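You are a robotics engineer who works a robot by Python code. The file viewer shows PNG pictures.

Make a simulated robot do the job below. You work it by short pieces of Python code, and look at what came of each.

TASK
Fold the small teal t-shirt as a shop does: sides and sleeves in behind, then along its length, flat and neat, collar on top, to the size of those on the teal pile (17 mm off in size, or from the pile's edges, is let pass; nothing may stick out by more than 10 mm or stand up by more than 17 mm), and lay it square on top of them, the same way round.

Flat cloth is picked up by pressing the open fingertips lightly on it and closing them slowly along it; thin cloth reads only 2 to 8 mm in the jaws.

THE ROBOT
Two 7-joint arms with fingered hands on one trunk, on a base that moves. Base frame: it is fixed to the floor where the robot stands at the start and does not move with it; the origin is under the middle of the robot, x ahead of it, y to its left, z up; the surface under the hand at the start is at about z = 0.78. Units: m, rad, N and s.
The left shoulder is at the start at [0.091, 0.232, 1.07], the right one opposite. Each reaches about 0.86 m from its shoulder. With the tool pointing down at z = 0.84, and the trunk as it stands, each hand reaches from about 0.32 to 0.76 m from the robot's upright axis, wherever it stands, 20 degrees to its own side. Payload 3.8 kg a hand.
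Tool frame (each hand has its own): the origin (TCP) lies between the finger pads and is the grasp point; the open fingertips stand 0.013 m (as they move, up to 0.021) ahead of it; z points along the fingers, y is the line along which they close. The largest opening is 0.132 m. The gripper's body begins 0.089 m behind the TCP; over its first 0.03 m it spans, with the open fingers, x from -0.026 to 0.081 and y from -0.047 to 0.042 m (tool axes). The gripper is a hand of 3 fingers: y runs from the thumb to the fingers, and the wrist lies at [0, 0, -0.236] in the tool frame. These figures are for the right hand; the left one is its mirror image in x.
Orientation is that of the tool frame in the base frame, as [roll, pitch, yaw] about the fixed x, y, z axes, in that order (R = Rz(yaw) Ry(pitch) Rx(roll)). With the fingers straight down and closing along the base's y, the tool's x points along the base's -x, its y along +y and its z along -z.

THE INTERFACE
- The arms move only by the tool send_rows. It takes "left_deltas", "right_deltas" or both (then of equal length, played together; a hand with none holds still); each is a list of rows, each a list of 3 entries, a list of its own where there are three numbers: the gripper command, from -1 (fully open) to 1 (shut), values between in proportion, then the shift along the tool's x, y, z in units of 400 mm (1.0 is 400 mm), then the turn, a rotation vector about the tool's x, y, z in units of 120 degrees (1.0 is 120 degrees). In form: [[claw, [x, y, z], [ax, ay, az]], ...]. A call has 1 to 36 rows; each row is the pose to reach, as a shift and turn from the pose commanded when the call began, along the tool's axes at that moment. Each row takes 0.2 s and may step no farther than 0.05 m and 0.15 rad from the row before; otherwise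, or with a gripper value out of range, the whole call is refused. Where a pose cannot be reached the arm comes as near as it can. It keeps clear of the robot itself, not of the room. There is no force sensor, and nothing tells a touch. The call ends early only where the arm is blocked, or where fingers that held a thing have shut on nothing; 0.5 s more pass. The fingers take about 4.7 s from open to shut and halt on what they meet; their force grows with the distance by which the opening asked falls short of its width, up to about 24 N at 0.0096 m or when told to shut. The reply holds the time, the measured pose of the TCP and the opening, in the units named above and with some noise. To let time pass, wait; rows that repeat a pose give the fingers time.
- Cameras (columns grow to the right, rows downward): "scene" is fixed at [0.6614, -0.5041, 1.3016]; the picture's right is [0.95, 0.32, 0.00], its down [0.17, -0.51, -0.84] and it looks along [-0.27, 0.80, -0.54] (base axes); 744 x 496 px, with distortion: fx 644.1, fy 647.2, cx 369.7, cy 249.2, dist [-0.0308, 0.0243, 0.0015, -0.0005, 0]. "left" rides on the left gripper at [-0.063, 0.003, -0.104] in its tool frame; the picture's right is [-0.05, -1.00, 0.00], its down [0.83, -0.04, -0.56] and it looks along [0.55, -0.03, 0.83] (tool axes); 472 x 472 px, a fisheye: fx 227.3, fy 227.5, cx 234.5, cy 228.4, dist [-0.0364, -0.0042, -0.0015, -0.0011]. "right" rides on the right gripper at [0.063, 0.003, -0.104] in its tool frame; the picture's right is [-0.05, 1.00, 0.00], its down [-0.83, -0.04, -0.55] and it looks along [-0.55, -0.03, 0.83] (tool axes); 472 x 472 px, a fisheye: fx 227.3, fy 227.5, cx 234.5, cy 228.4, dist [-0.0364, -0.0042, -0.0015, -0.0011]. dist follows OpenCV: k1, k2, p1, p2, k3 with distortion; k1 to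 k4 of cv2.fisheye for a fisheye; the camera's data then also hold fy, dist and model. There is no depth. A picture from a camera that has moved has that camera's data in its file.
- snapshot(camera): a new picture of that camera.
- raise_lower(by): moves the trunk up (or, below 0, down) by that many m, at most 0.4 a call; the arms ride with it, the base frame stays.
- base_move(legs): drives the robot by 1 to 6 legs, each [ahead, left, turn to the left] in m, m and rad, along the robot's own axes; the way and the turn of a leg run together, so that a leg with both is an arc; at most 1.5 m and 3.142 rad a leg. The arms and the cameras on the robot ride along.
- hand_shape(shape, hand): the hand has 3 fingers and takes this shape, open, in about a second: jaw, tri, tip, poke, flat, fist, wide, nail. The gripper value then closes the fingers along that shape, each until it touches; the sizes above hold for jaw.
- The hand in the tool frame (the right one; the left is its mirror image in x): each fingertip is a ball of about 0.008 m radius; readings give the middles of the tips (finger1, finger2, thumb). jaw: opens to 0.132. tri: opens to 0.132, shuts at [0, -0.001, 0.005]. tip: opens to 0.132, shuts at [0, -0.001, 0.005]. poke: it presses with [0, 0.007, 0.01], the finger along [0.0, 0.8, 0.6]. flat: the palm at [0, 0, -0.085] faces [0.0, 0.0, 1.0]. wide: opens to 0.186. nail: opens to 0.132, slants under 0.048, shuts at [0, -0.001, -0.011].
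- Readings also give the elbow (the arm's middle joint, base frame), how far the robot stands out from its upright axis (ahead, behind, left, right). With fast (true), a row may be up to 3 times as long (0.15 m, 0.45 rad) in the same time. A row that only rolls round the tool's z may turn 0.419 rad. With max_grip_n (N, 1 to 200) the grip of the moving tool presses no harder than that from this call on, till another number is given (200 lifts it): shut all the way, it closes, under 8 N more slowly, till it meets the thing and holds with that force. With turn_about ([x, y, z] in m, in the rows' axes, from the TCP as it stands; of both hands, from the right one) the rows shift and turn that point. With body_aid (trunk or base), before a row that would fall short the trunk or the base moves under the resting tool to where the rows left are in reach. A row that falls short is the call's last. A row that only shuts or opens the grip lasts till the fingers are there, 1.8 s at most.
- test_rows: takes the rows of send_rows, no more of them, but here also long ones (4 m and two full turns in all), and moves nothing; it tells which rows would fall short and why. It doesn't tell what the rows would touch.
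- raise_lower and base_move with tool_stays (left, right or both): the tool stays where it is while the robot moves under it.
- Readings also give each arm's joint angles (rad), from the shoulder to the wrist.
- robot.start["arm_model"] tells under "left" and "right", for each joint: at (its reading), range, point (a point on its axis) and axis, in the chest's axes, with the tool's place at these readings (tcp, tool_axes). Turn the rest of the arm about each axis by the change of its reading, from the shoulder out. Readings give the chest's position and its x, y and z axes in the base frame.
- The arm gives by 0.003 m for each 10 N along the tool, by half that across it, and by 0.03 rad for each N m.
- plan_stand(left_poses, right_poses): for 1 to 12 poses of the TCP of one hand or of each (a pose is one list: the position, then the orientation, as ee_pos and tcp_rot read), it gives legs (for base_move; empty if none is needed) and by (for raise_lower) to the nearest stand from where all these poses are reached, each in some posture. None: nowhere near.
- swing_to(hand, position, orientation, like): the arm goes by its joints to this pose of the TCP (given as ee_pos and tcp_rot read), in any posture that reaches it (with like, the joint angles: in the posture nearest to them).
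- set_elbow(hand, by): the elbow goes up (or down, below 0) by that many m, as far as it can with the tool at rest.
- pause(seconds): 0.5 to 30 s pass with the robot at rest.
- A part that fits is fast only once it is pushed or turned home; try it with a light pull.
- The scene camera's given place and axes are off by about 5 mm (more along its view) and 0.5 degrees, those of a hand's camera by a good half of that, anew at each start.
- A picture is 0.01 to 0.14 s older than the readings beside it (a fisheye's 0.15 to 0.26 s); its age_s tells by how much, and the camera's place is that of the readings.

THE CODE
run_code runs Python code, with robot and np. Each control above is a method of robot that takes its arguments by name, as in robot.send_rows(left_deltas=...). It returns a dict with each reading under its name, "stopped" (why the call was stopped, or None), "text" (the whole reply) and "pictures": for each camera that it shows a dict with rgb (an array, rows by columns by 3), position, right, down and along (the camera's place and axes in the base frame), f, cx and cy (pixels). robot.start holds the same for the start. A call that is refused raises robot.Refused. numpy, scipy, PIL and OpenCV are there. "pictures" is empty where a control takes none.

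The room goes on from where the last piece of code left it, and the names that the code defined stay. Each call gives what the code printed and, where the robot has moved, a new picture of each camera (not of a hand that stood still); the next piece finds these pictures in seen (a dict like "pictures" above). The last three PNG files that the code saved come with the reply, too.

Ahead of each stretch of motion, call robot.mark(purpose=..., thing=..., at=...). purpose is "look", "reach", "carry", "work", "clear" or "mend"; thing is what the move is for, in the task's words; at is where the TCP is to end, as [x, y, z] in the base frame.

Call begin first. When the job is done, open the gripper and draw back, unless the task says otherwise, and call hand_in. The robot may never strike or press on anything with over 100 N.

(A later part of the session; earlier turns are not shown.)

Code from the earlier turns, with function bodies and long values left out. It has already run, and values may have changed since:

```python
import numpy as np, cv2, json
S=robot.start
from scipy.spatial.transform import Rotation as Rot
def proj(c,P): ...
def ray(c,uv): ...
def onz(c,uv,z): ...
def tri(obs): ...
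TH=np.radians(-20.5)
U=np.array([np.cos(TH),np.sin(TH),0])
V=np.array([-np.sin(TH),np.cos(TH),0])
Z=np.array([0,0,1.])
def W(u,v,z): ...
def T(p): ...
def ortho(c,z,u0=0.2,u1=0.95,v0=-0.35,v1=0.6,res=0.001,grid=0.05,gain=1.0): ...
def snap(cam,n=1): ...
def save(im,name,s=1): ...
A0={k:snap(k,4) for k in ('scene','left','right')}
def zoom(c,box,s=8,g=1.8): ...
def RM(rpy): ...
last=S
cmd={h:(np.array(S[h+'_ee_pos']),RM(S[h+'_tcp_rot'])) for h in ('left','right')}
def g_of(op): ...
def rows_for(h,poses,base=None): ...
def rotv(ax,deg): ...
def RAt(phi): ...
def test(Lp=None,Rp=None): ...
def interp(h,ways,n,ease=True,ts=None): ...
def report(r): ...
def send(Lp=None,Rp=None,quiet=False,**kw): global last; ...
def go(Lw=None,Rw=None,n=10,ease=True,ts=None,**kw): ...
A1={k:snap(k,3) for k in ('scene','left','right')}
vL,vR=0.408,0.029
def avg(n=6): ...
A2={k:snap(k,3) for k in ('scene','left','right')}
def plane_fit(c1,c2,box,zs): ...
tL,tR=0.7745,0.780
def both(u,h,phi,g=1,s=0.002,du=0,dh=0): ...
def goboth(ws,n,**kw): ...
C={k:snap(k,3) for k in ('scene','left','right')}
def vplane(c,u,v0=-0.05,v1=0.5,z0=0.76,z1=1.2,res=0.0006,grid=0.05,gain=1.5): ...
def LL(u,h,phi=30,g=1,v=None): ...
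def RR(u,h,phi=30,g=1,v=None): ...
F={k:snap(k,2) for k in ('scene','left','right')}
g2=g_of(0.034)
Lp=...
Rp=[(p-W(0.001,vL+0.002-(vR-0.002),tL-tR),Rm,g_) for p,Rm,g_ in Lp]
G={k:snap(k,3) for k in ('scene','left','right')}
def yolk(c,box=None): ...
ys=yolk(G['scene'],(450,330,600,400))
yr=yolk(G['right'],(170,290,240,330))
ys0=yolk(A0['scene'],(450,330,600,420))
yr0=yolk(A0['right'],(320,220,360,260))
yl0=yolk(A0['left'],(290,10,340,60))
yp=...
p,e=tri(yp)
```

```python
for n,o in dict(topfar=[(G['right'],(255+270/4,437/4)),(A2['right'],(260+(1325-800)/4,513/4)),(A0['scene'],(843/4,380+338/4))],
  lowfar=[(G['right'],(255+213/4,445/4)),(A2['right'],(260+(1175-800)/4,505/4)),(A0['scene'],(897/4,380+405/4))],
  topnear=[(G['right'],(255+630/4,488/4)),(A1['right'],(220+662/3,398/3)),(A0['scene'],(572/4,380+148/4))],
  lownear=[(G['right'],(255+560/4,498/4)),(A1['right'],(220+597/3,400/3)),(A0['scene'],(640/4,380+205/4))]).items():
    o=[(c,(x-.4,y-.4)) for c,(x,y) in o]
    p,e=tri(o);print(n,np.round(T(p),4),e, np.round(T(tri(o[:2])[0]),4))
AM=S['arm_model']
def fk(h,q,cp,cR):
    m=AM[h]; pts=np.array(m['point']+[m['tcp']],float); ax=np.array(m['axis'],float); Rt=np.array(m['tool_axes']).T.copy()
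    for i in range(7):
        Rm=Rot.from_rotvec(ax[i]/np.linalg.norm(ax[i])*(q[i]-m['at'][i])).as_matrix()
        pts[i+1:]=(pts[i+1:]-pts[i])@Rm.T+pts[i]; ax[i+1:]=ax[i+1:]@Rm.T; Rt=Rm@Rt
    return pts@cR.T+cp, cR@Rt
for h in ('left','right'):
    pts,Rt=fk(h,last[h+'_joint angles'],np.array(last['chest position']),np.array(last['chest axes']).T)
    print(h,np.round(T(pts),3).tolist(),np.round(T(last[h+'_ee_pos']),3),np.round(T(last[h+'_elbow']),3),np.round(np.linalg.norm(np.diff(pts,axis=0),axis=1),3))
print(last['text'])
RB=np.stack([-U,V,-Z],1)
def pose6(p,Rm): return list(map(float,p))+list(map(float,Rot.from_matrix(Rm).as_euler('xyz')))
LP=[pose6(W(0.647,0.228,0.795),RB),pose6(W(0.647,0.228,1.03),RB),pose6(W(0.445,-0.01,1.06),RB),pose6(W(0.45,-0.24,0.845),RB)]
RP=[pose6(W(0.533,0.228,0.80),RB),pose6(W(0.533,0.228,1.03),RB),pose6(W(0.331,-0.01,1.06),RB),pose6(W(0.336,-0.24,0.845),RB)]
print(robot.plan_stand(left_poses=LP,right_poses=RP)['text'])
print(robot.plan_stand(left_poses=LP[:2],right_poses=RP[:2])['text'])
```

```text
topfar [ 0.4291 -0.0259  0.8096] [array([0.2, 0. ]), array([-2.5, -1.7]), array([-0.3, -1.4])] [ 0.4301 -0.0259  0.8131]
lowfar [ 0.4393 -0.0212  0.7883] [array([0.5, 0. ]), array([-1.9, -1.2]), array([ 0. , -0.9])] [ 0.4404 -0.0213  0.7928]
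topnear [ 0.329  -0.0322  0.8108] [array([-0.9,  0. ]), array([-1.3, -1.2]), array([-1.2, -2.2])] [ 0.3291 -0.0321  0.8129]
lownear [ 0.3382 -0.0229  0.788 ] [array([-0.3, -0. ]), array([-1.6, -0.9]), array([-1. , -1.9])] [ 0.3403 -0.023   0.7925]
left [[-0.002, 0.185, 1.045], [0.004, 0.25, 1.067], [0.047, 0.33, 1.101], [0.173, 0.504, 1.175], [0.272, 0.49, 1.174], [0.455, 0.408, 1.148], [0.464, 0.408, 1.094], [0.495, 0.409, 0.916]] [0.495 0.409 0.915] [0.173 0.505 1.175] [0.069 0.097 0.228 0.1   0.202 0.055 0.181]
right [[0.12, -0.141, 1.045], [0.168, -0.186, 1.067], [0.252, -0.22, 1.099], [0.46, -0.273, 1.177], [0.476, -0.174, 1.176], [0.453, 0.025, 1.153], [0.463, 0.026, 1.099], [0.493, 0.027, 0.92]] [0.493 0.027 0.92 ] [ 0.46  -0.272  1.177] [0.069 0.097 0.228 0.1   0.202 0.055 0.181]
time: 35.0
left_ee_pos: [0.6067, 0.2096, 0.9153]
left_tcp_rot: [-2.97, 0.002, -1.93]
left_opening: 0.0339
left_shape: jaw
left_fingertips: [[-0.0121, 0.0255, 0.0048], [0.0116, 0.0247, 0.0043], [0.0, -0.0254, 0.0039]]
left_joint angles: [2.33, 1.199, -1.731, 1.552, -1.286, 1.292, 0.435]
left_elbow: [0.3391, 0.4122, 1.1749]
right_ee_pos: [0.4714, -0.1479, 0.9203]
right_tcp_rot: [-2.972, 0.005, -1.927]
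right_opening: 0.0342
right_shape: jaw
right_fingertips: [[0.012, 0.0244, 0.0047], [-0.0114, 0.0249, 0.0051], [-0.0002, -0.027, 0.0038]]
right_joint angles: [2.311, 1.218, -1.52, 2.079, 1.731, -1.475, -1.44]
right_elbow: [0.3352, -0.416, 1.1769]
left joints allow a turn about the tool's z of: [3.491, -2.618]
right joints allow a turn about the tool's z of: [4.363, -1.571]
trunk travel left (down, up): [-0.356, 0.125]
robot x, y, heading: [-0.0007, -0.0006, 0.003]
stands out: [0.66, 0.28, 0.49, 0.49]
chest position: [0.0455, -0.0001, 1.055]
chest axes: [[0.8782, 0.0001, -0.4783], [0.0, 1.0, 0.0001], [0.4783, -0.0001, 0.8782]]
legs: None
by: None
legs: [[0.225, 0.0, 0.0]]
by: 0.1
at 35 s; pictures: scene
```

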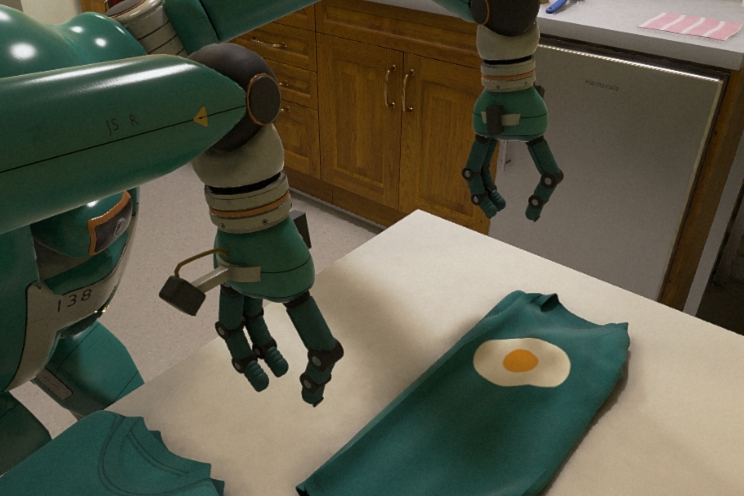

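```python
for n,o in dict(lw=[(A0['right'],(313,31)),(A0['left'],(250,223))]).items():
    p,e=tri(o);print(n,np.round(p,3),e)
print(np.round(onz(A0['left'],[(237,212),(263,237),(285,232)],0.07),3), np.round(onz(A0['right'],[(234,20),(266,40),(298,20),(328,43)],0.07),3))
print('wall',np.round(T(onz(A0['right'],[(53,150),(57,220),(65,263),(65,60)],0.78)),3))
from scipy.optimize import least_squares
CP0=np.array([0.0455,0,1.055]);CR0=np.array(last['chest axes']).T
def chest(u,v,psi,dz=0):
    Rz=rotv(Z,psi+np.degrees(TH)); return W(u,v,dz)+Rz@CP0, Rz@CR0
def ik(h,p,Rm,cp,cR,q0):
    rg=np.array(AM[h]['range']); q0=np.clip(q0,rg[:,0]+1e-3,rg[:,1]-1e-3)
    def f(q):
        pts,Rt=fk(h,q,cp,cR)
        sh,el,wr=pts[1],pts[3],pts[5]; a=(wr-sh)/np.linalg.norm(wr-sh); e=el-sh; e-=a*(e@a)
        return np.r_[(pts[-1]-p)*100,Rot.from_matrix(Rt@Rm.T).as_rotvec()*20,(e[2]/np.linalg.norm(e)-0.38),(q-q0)*0.02]
    s=least_squares(f,q0,bounds=(rg[:,0],rg[:,1]))
    return s.x,fk(h,s.x,cp,cR)[0],np.abs(s.fun[:6]).max()/100
def segd(a,b):
    t=np.linspace(0,1,20)[:,None]
    A=np.vstack([a[i]+(a[j]-a[i])*t for i,j in((3,5),(5,7))]);B=np.vstack([b[i]+(b[j]-b[i])*t for i,j in((3,5),(5,7))])
    return np.linalg.norm(A[:,None]-B[None],axis=2).min()
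def chk(st,pl,pr,Rl=RB,Rr=RB):
    cp,cR=chest(*st)
    ql,a,el=ik('left',pl,Rl,cp,cR,np.array(S['left_joint angles']));qr,b,er=ik('right',pr,Rr,cp,cR,np.array(S['right_joint angles']))
    print(st,'err',round(el,3),round(er,3),'gap',round(segd(a,b),3),'relbow',np.round(T(b[3]),2),'ql',np.round(ql,1),'qr',np.round(qr,1))
for st in [(0.02,0.23,-10),(0.03,0.20,-10),(0.03,0.22,-20),(0.03,0.17,0),(0.02,0.20,20)]:
    chk(st,W(0.647,0.228,0.795),W(0.533,0.228,0.80)); chk(st,W(0.647,0.228,1.03),W(0.533,0.228,1.03))
print()
for st in [(0.02,0.23,-50),(0.03,0.20,-45),(0.03,0.22,-55)]:
    chk(st,W(0.44,0.0,1.07),W(0.326,0.0,1.07)); chk(st,W(0.452,-0.235,0.845),W(0.338,-0.24,0.845))
```

```text
lw [0.102 0.108 0.451] [array([-0.4,  0.4]), array([-0.3,  0.5])]
[[-0.074  0.139  0.07 ]
 [-0.233 -0.021  0.07 ]
 [-0.192 -0.147  0.07 ]] [[-0.067 -0.132  0.07 ]
 [ 0.054  0.01   0.07 ]
 [-0.088  0.175  0.07 ]
 [ 0.027  0.323  0.07 ]]
wall [[ 0.555 -0.399  0.78 ]
 [ 0.754 -0.404  0.78 ]
 [ 0.922 -0.409  0.78 ]
 [ 0.34  -0.402  0.78 ]]
(0.02, 0.23, -10) err 0.0 0.0 gap 0.092 relbow [ 0.39 -0.02  1.11] ql [ 2.1  0.8 -1.7  1.2 -1.3  1.3 -0.5] qr [ 2.2  0.4 -1.7  1.3  1.8 -1.3 -0.4]
(0.02, 0.23, -10) err 0.0 0.0 gap 0.08 relbow [ 0.35 -0.01  1.23] ql [ 2.5  0.8 -1.7  1.  -1.   1.7 -0.7] qr [ 2.6  0.5 -1.5  1.1  2.1 -1.7 -0.6]
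(0.03, 0.2, -10) err 0.0 0.0 gap 0.093 relbow [ 0.4  -0.03  1.11] ql [ 2.1  0.9 -1.7  1.4 -1.3  1.3 -0.5] qr [ 2.3  0.4 -1.7  1.3  1.8 -1.3 -0.4]
(0.03, 0.2, -10) err 0.0 0.0 gap 0.082 relbow [ 0.36 -0.01  1.22] ql [ 2.5  0.9 -1.8  1.1 -1.   1.7 -0.7] qr [ 2.6  0.4 -1.5  1.1  2.1 -1.7 -0.5]
(0.03, 0.22, -20) err 0.0 0.0 gap 0.101 relbow [ 0.36 -0.01  1.1 ] ql [ 2.1  1.1 -1.7  1.5 -1.3  1.2 -0.4] qr [ 2.3  0.2 -1.6  1.1  1.9 -1.3 -0.5]
(0.03, 0.22, -20) err 0.0 0.0 gap 0.091 relbow [0.32 0.02 1.21] ql [ 2.6  1.1 -1.9  1.3 -1.   1.6 -0.6] qr [ 2.6  0.2 -1.5  0.8  2.1 -1.7 -0.7]
(0.03, 0.17, 0) err 0.0 0.0 gap 0.082 relbow [ 0.44 -0.04  1.12] ql [ 2.2  0.7 -1.7  1.1 -1.3  1.3 -0.7] qr [ 2.2  0.5 -1.7  1.4  1.8 -1.3 -0.2]
(0.03, 0.17, 0) err 0.0 0.0 gap 0.069 relbow [ 0.4  -0.04  1.23] ql [ 2.5  0.6 -1.7  0.9 -1.1  1.7 -0.8] qr [ 2.6  0.6 -1.6  1.2  2.1 -1.6 -0.4]
(0.02, 0.2, 20) err 0.014 0.0 gap 0.039 relbow [ 0.5  -0.05  1.14] ql [ 2.2 -0.2 -1.7  0.2 -1.2  1.4 -1.1] qr [ 2.2  1.1 -1.8  1.9  1.7 -1.2 -0. ]
(0.02, 0.2, 20) err 0.025 0.0 gap 0.038 relbow [ 0.44 -0.06  1.26] ql [ 2.6 -0.  -1.6  0.2 -1.1  1.7 -1.1] qr [ 2.7  1.2 -1.8  1.7  2.2 -1.5 -0.2]

(0.02, 0.23, -50) err 0.0 0.0 gap 0.114 relbow [ 0.08 -0.17  1.27] ql [ 2.9  1.3 -2.   1.8 -0.9  1.6  0.3] qr [ 2.7  0.6 -1.4  1.5  2.2 -1.6 -0.9]
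(0.02, 0.23, -50) err 0.0 0.0 gap 0.114 relbow [ 0.05 -0.27  1.14] ql [ 2.2  0.6 -1.7  1.  -1.2  1.4  0.1] qr [ 2.3  0.8 -1.7  1.4  1.9 -1.3 -1.4]
(0.03, 0.2, -45) err 0.0 0.0 gap 0.114 relbow [ 0.11 -0.2   1.28] ql [ 2.9  1.2 -1.9  1.8 -0.8  1.6  0.3] qr [ 2.7  0.7 -1.4  1.7  2.3 -1.6 -0.7]
(0.03, 0.2, -45) err 0.0 0.0 gap 0.114 relbow [ 0.06 -0.31  1.15] ql [ 2.2  0.5 -1.7  1.  -1.2  1.4  0.2] qr [ 2.3  0.9 -1.7  1.7  1.9 -1.3 -1.2]
(0.03, 0.22, -55) err 0.0 0.0 gap 0.114 relbow [ 0.08 -0.16  1.27] ql [ 3.   1.4 -1.9  1.9 -0.9  1.6  0.4] qr [ 2.7  0.5 -1.4  1.5  2.2 -1.6 -0.9]
(0.03, 0.22, -55) err 0.0 0.0 gap 0.114 relbow [ 0.05 -0.26  1.14] ql [ 2.2  0.8 -1.7  1.2 -1.2  1.4  0.3] qr [ 2.3  0.7 -1.7  1.4  1.9 -1.3 -1.4]
at 35 s; pictures: none, as the robot has not moved
```

```python
print('poles',np.round(T(onz(A0['left'],[(204,293),(183,328),(169,353)],0.0)),2))
p,e=tri([(C['left'],(199,44)),(G['left'],(293,38))]);print('ball',np.round(T(p),2),e)
def base_to(u,v,psi,**kw):
    global last
    x,y,hd=last['robot x, y, heading']; tg=W(u,v,0)[:2]; dth=np.radians(psi)+TH-hd
    a=hd+dth/2; d=tg-np.array([x,y]); k=1/np.sinc(dth/2/np.pi)
    leg=[float(k*(d[0]*np.cos(a)+d[1]*np.sin(a))),float(k*(-d[0]*np.sin(a)+d[1]*np.cos(a))),float(dth)]
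    print('leg',leg)
    r=robot.base_move(legs=[leg],**kw); last=r
    x,y,hd=r['robot x, y, heading']; print('base',np.round(T([x,y,0]),3),np.degrees(hd-TH),r['stopped'])
    for h in ('left','right'): cmd[h]=(np.array(r[h+'_ee_pos']),RM(r[h+'_tcp_rot']))
    return r
robot.mark(purpose='reach',thing='small teal t-shirt, both edges at half length',at=W(0.533,0.223,0.80).tolist())
r=base_to(0.03,0.23,-20)
report(r); print(r['text'])
```

```text
poles [[-0.92  0.03  0.  ]
 [-1.55  0.05  0.  ]
 [-2.32  0.06  0.  ]]
ball [0.81 0.74 0.23] [array([0.1, 0.1]), array([-0.1, -0.1])]
leg [0.03247588670959464, 0.23553893924996377, -0.7098583470577035]
base [0.033 0.227 0.   ] -20.180003454288446 None
t 37.5 stopped None
left uvz [0.6743 0.215  0.9136] err mm [0. 0. 0.] rot err [0. 0. 0.] open 0.0339
   tips [[-0.0121, 0.0255, 0.0048], [0.0116, 0.0247, 0.0043], [0.0, -0.0254, 0.0039]] tip z [0.9045 0.9051 0.9141]
right uvz [ 0.4237 -0.0736  0.92  ] err mm [0. 0. 0.] rot err [0. 0. 0.] open 0.0342
   tips [[0.012, 0.0244, 0.0047], [-0.0114, 0.0249, 0.0051], [-0.0002, -0.027, 0.0038]] tip z [0.9111 0.9108 0.9209]
time: 37.5
left_ee_pos: [0.7069, -0.0348, 0.9136]
left_tcp_rot: [-2.969, 0.002, -2.639]
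left_opening: 0.0339
left_shape: jaw
left_fingertips: [[-0.0121, 0.0255, 0.0048], [0.0116, 0.0247, 0.0043], [0.0, -0.0254, 0.0039]]
left_joint angles: [2.328, 1.201, -1.731, 1.553, -1.29, 1.288, 0.436]
left_elbow: [0.6349, 0.2941, 1.175]
right_ee_pos: [0.3711, -0.2173, 0.92]
right_tcp_rot: [-2.969, 0.005, -2.637]
right_opening: 0.0342
right_shape: jaw
right_fingertips: [[0.012, 0.0244, 0.0047], [-0.0114, 0.0249, 0.0051], [-0.0002, -0.027, 0.0038]]
right_joint angles: [2.311, 1.216, -1.52, 2.079, 1.728, -1.475, -1.438]
right_elbow: [0.0912, -0.3319, 1.1771]
trunk travel left (down, up): [-0.356, 0.126]
robot x, y, heading: [0.1106, 0.2014, -0.71]
stands out: [0.67, 0.28, 0.49, 0.49]
chest position: [0.1443, 0.1724, 1.0547]
chest axes: [[0.6651, -0.573, -0.4788], [0.6524, 0.7578, -0.0006], [0.3633, -0.312, 0.8779]]
at 37 s; pictures: scene, right, left
```

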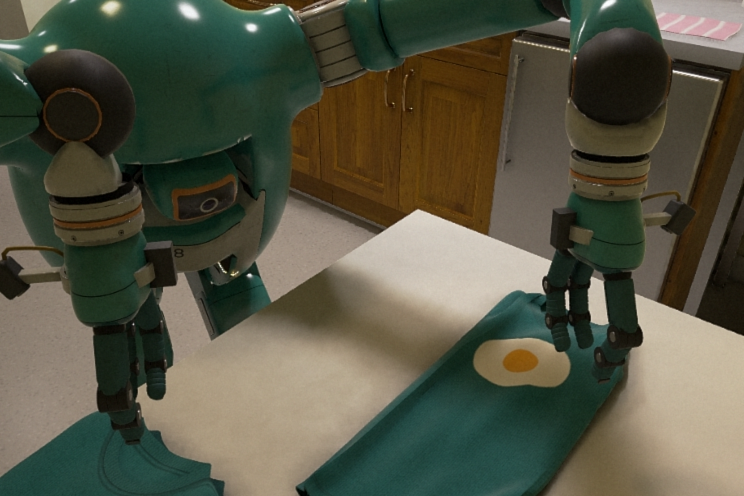

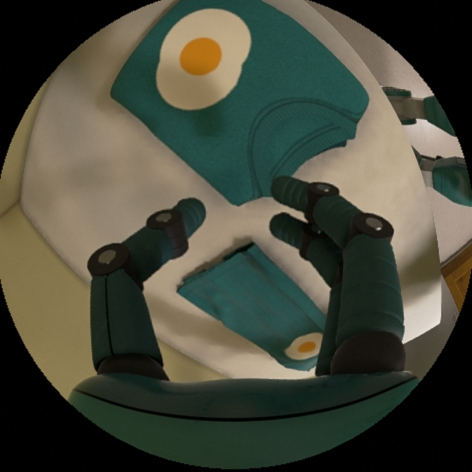

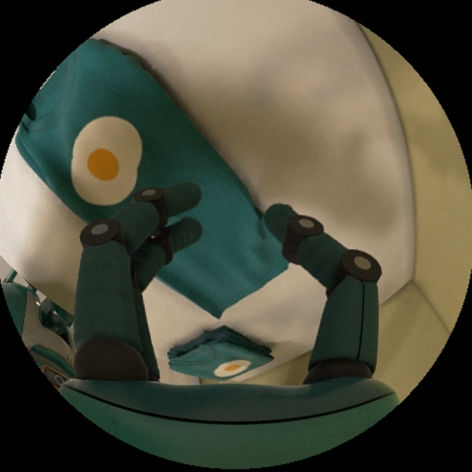

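```python
H={k:snap(k,3) for k in ('scene','left','right')}
p,e=tri([(H['right'],yolk(H['right'],(170,30,230,80))),yp[0],yp[2]]);print('pile yolk',T(p),e)
p,e=tri([(H['right'],yolk(H['right'],(170,30,230,80))),yp[0]]);print('pile yolk',T(p),e)
save(ortho(H['right'],0.818,0.27,0.52,-0.28,0.02,0.0004,gain=1.8),'p.png')
save(ortho(H['left'],0.787,0.46,0.74,-0.02,0.48,0.0005,gain=1.8),'l.png')
save(zoom(H['left'],(155,315,285,385),8,2.0),'z.png')
for du in (0.114,):
    way=[(0.87),(0.80),(0.92),(1.04)]
    test([(W(0.59+du/2,0.223,z),RB,0) for z in way],[(W(0.59-du/2,0.223,z),RB,0) for z in way])
```

```text
pile yolk [ 0.38742942 -0.18027961  0.81500897] [array([2.2, 0.8]), array([-0.8, -1.1]), array([ 0.6, -0.7])]
pile yolk [ 0.39074275 -0.1933454   0.78254981] [array([ 1.1, -0. ]), array([-0.6,  0.3])]
every row is in reach
left fingertips at the last pose, as now bent (base frame): [[0.703, 0.001, 1.036], [0.681, 0.01, 1.036], [0.674, -0.042, 1.037]]
right fingertips at the last pose, as now bent (base frame): [[0.574, 0.05, 1.035], [0.596, 0.041, 1.035], [0.567, -0.003, 1.036]]
at 37 s; pictures: scene, p.png, l.png, z.png
```

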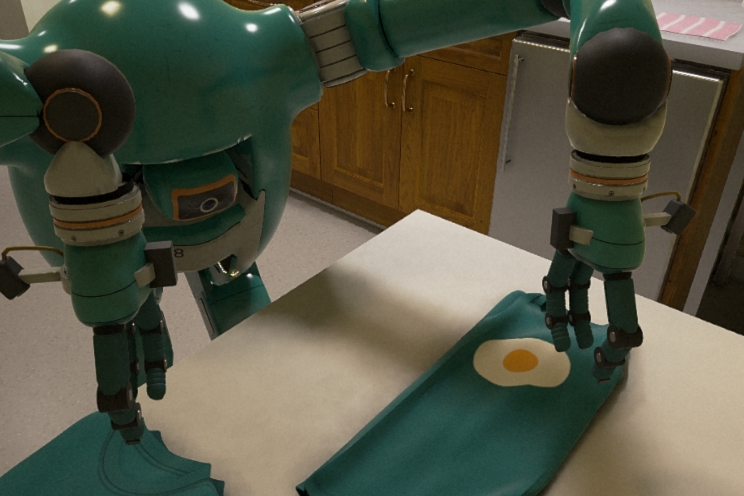

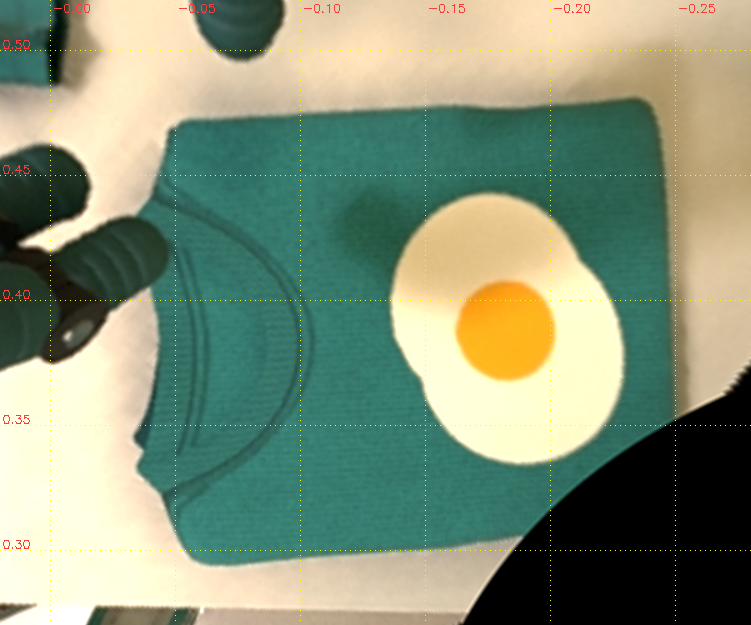

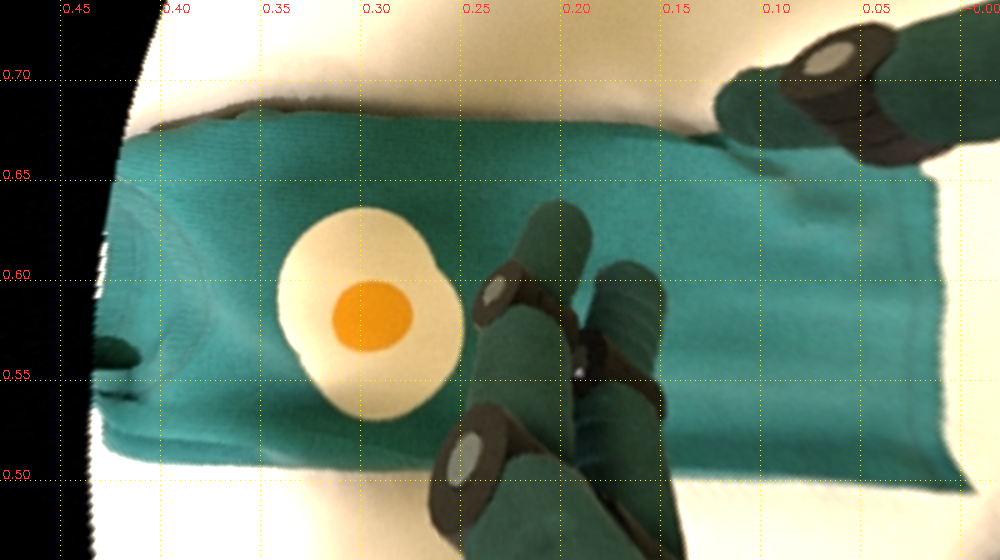

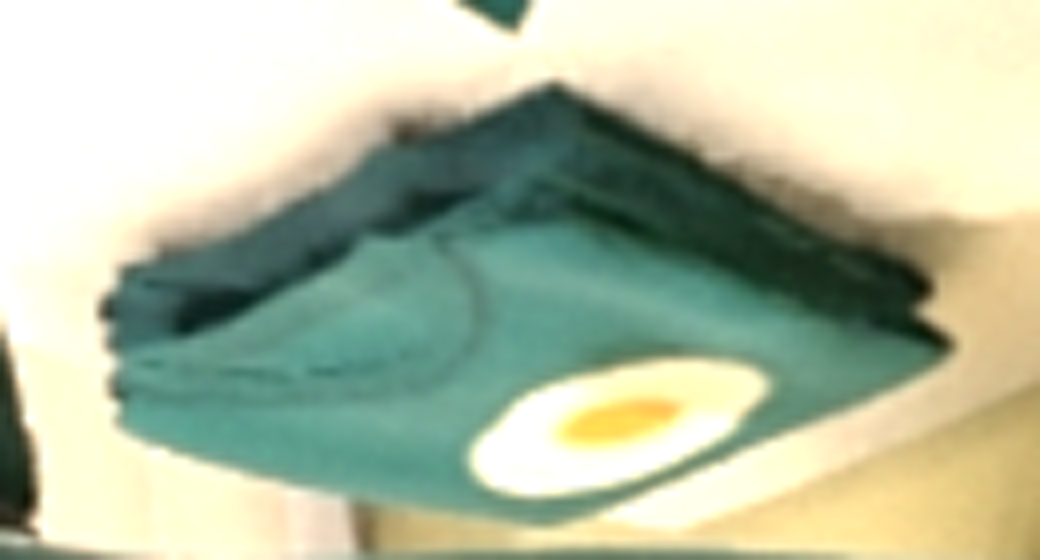

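```python
vF=0.223; uL,uR=0.649,0.535; g=g_of(0.056)
r=go([(W(uL,vF,0.85),RB,g)],[(W(uR,vF,0.855),RB,g)],n=13)
I={k:snap(k,3) for k in ('scene','left','right')}
save(np.vstack([ortho(I['left'],0.787,0.48,0.72,-0.02,0.48,0.0005,gain=1.8),ortho(I['right'],0.792,0.48,0.72,-0.02,0.48,0.0005,gain=1.8)]),'l.png')
```

```text
t 40.5 stopped None
left uvz [0.6482 0.2235 0.851 ] err mm [-0.8  0.5  1. ] rot err [0.003 0.002 0.003] open 0.055
   tips [[-0.0123, 0.0356, 0.0053], [0.0115, 0.0352, 0.0051], [-0.0005, -0.0364, 0.004]] tip z [0.8458 0.846  0.8469]
right uvz [0.5341 0.2235 0.8558] err mm [-0.9  0.5  0.8] rot err [0.002 0.    0.   ] open 0.055
   tips [[0.0123, 0.0353, 0.0054], [-0.0124, 0.0364, 0.0054], [0.0006, -0.0371, 0.0038]] tip z [0.8505 0.8505 0.8519]
at 40 s; pictures: scene, right, left, l.png
```

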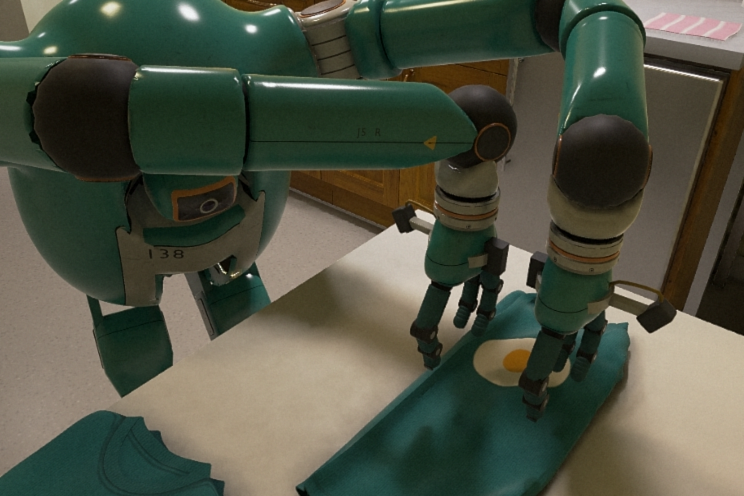

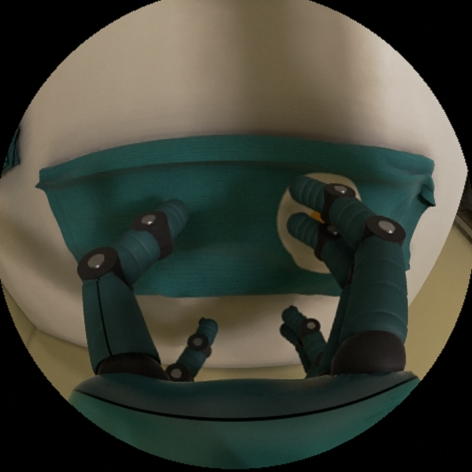

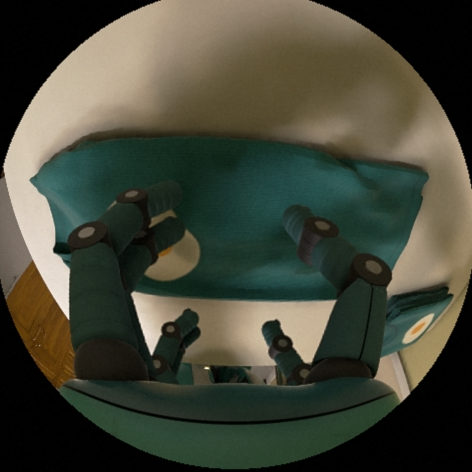

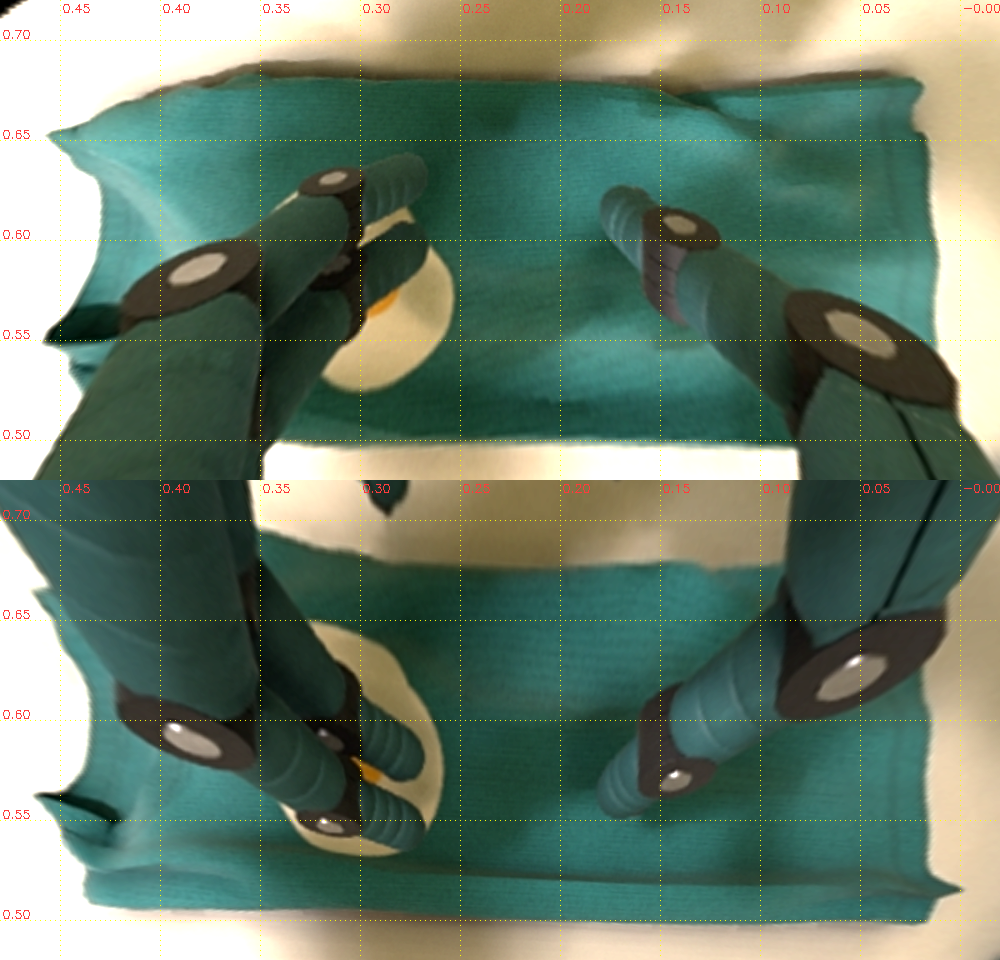

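```python
uL,uR=0.648,0.532
r=go([(W(uL,vF,0.7915),RB,g)],[(W(uR,vF,0.7975),RB,g)],n=7)
```

```text
t 42.3 stopped None
left uvz [0.647  0.2234 0.7931] err mm [-1.   0.4  1.6] rot err [0.003 0.002 0.003] open 0.0554
   tips [[-0.0123, 0.0356, 0.0053], [0.0112, 0.0357, 0.0052], [-0.0005, -0.0364, 0.004]] tip z [0.7879 0.788  0.789 ]
right uvz [0.531  0.2226 0.7991] err mm [-1.  -0.4  1.6] rot err [ 0.004 -0.002  0.002] open 0.055
   tips [[0.0123, 0.0353, 0.0054], [-0.0117, 0.0353, 0.0049], [0.0006, -0.0371, 0.0038]] tip z [0.7938 0.7944 0.7952]
at 42 s; pictures: scene, right, left
```

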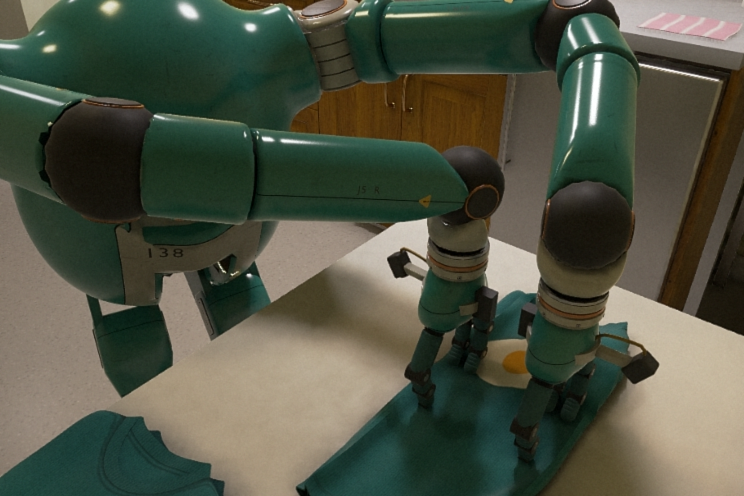

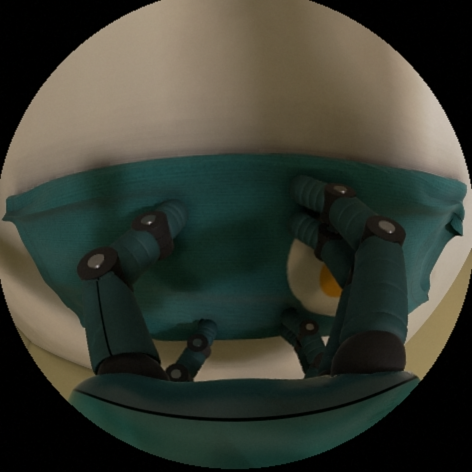

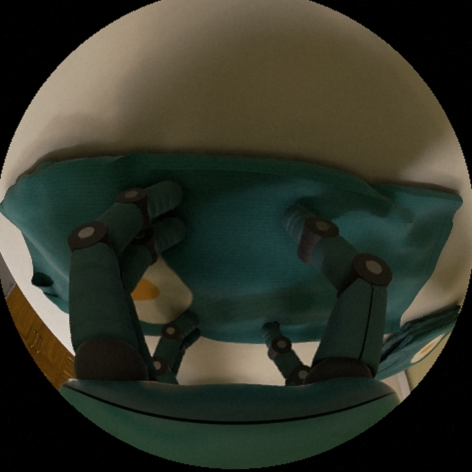

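```python
zL,zR=0.790,0.796
robot.mark(purpose='reach',thing='small teal t-shirt: pinch both edges at half length',at=W(uR,vF,zR).tolist())
ops=[0.056,0.052,0.048,0.044,0.040,0.036,0.032,0.028]
r=send([(W(uL,vF,zL),RB,g_of(o)) for o in ops],[(W(uR,vF,zR),RB,g_of(o)) for o in ops])
B={k:snap(k,2) for k in ('scene','left','right')}
save(np.hstack([zoom(B['right'],(110,110,360,350),3,2.4),zoom(B['left'],(110,110,360,350),3,2.4)]),'z.png')
```

```text
t 44.8 stopped None
left uvz [0.6471 0.2229 0.7914] err mm [-0.9 -0.1  1.4] rot err [0.003 0.002 0.003] open 0.0195
   tips [[-0.0118, 0.0168, 0.004], [0.0121, 0.0161, 0.0039], [0.0006, -0.014, 0.0019]] tip z [0.7874 0.7876 0.7895]
right uvz [0.5309 0.2225 0.7976] err mm [-1.1 -0.5  1.6] rot err [0.002 0.    0.002] open 0.0227
   tips [[0.0122, 0.0174, 0.0039], [-0.0121, 0.0169, 0.0043], [-0.0004, -0.0175, 0.0026]] tip z [0.7937 0.7933 0.795 ]
at 45 s; pictures: scene, right, left, z.png
```

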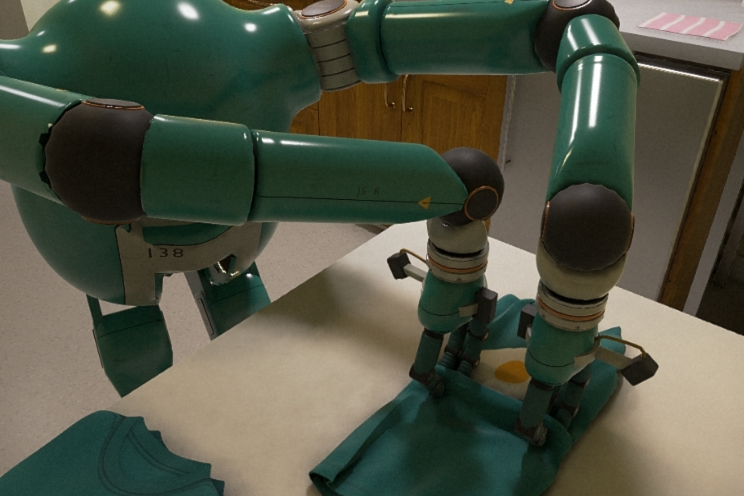

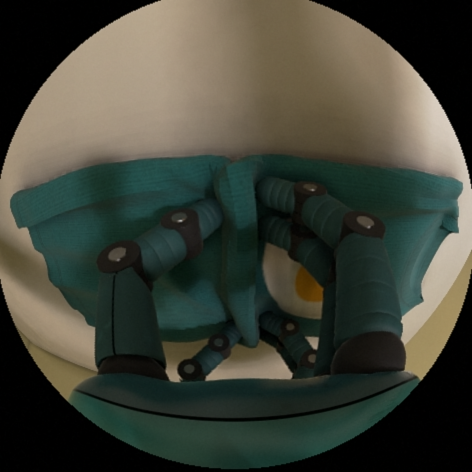

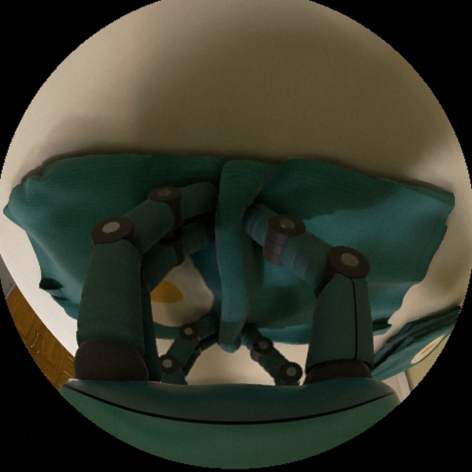

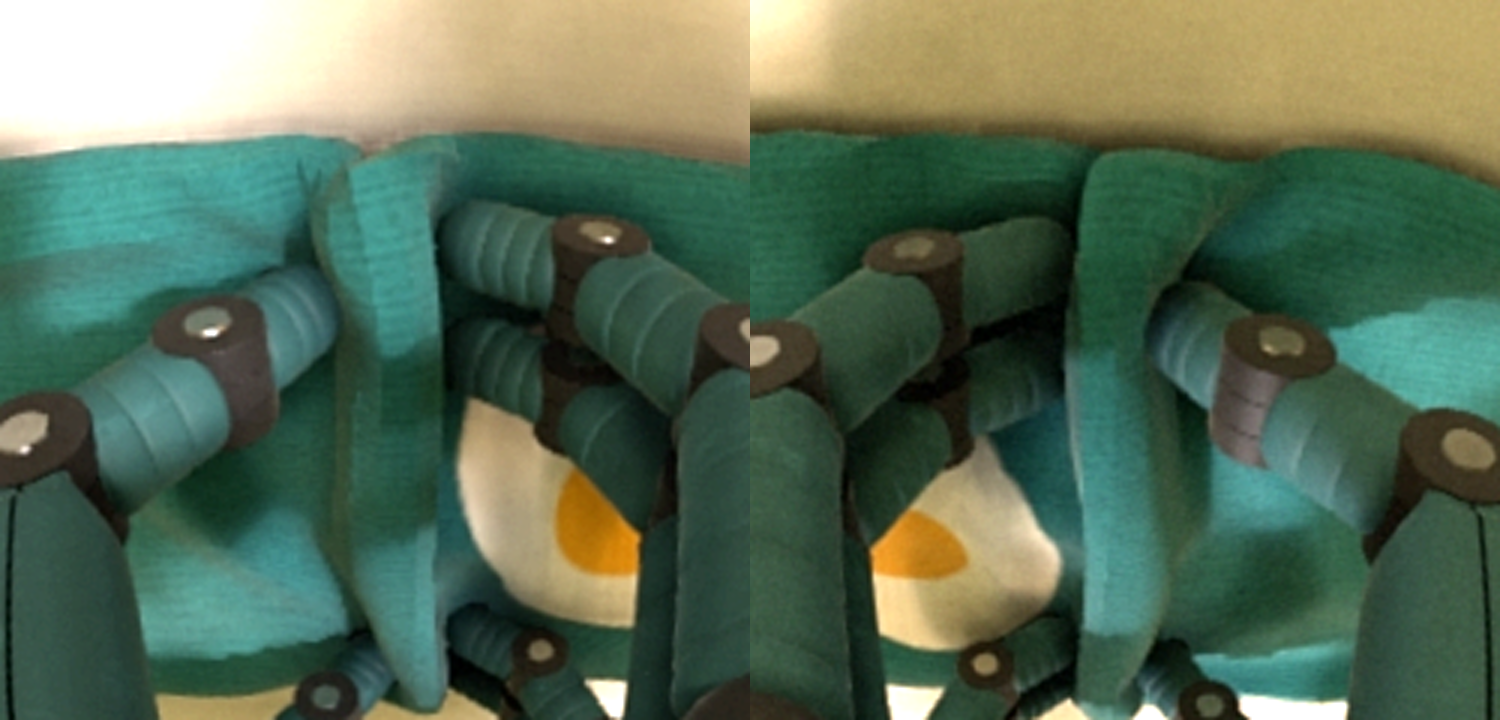

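```python
ops=[0.021,0.014,0.0,0.0]
r=send([(W(uL,vF,zL-0.0005),RB,g_of(o)) for o in ops],[(W(uR,vF,zR-0.0005),RB,g_of(o)) for o in ops])
robot.mark(purpose='work',thing='small teal t-shirt: lift at half length to fold it along its length',at=W(uR,vF,1.03).tolist())
r=go([(W(uL+0.001,vF,zL+0.10),RB,1)],[(W(uR-0.001,vF,zR+0.10),RB,1)],n=8)
B={k:snap(k,2) for k in ('scene','left','right')}
save(np.hstack([zoom(B['right'],(110,90,360,350),3,2.4),zoom(B['left'],(110,90,360,350),3,2.4)]),'z.png')
```

```text
t 46.4 stopped None
left uvz [0.6468 0.2232 0.7909] err mm [-1.2  0.2  1.4] rot err [0.004 0.002 0.003] open 0.0125
   tips [[-0.0119, 0.0103, 0.0026], [0.0116, 0.0106, 0.0032], [-0.0001, -0.0088, 0.0013]] tip z [0.7883 0.7878 0.7896]
right uvz [0.531  0.2225 0.7967] err mm [-1.  -0.5  1.2] rot err [ 0.002 -0.002  0.002] open 0.0128
   tips [[0.0126, 0.01, 0.0035], [-0.0116, 0.0101, 0.0028], [-0.0001, -0.0086, 0.001]] tip z [0.7932 0.7939 0.7957]
t 48.5 stopped None
left uvz [0.6479 0.2229 0.8907] err mm [-1.1 -0.1  0.7] rot err [0.002 0.002 0.005] open 0.0102
   tips [[-0.0117, 0.0102, 0.0042], [0.012, 0.0097, 0.004], [0.0003, -0.0086, 0.0018]] tip z [0.8865 0.8867 0.8889]
right uvz [0.5305 0.2222 0.8961] err mm [-0.5 -0.8  0.1] rot err [0.002 0.    0.   ] open 0.0112
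   tips [[0.0118, 0.0091, 0.0039], [-0.0116, 0.0101, 0.0028], [-0.0004, -0.0091, 0.0021]] tip z [0.8922 0.8933 0.894 ]
at 49 s; pictures: scene, right, left, z.png
```

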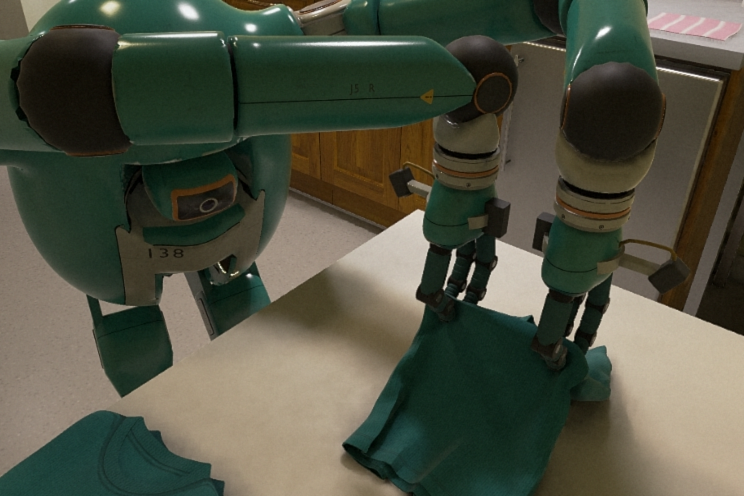

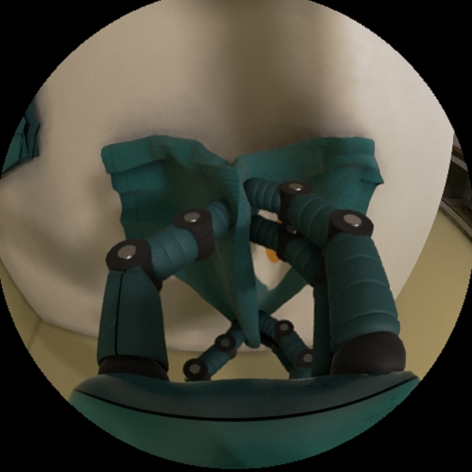

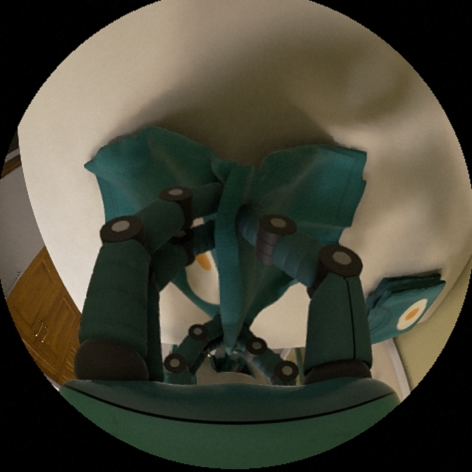

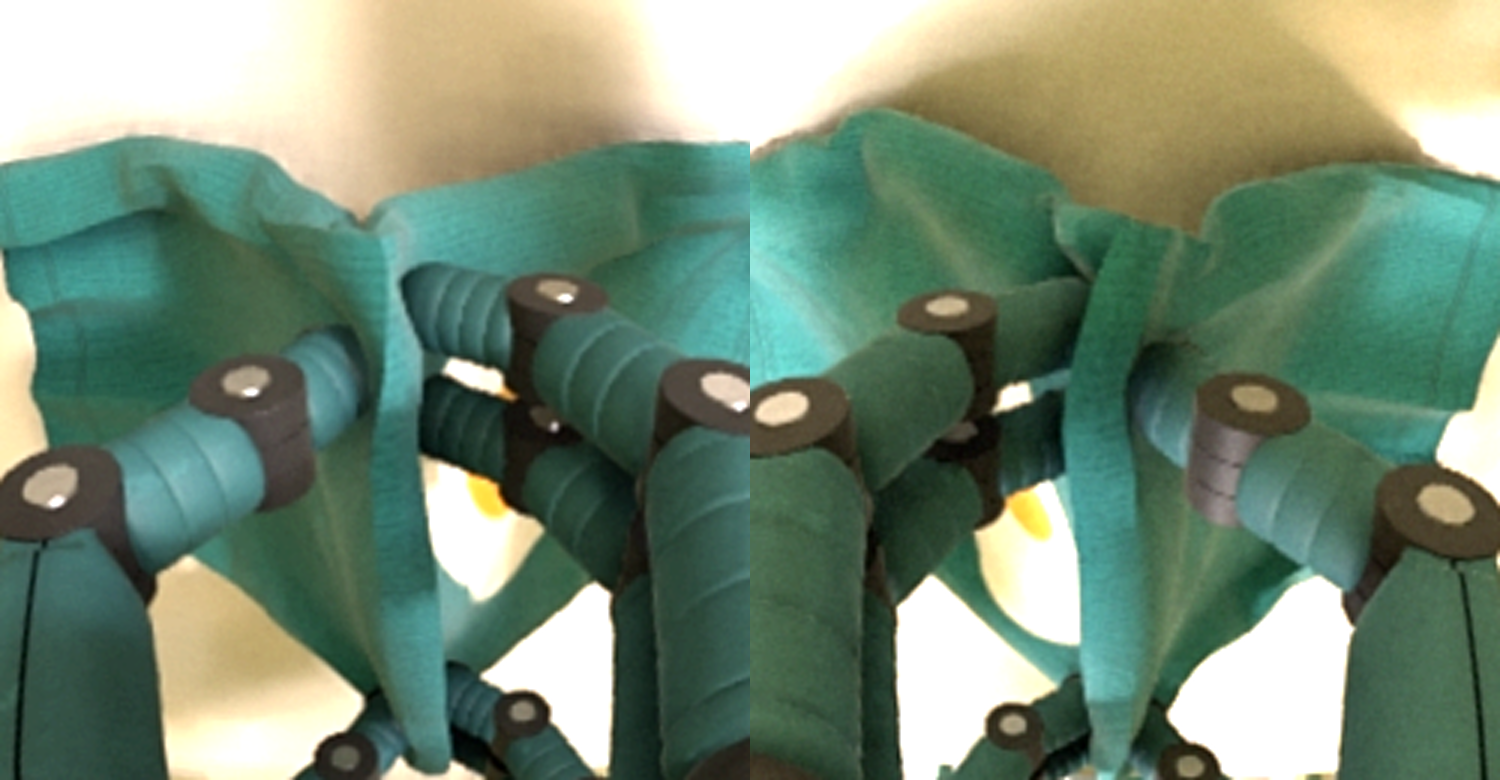

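```python
r=go([(W(uL-0.02,vF,zL+0.25),RB,1)],[(W(uR-0.022,vF,zR+0.25),RB,1)],n=11)
B={k:snap(k,3) for k in ('scene','left','right')}
save(np.hstack([zoom(B['right'],(130,90,340,350),3,2.4),zoom(B['left'],(130,90,340,350),3,2.4)]),'z.png')
save(zoom(B['scene'],(390,80,640,420),3,2.2),'z2.png')
```

```text
t 51.6 stopped None
left uvz [0.6268 0.2228 1.0405] err mm [-1.2 -0.2  0.5] rot err [0.002 0.002 0.005] open 0.0102
   tips [[-0.0117, 0.0102, 0.0042], [0.012, 0.0097, 0.004], [0.0003, -0.0086, 0.0018]] tip z [1.0363 1.0365 1.0387]
right uvz [0.5087 0.2227 1.0467] err mm [-1.3 -0.3  0.7] rot err [0.002 0.002 0.001] open 0.0112
   tips [[0.0118, 0.0091, 0.0039], [-0.0116, 0.0101, 0.0028], [-0.0004, -0.0091, 0.0021]] tip z [1.0428 1.0439 1.0446]
at 52 s; pictures: scene, right, left, z.png, z2.png
```

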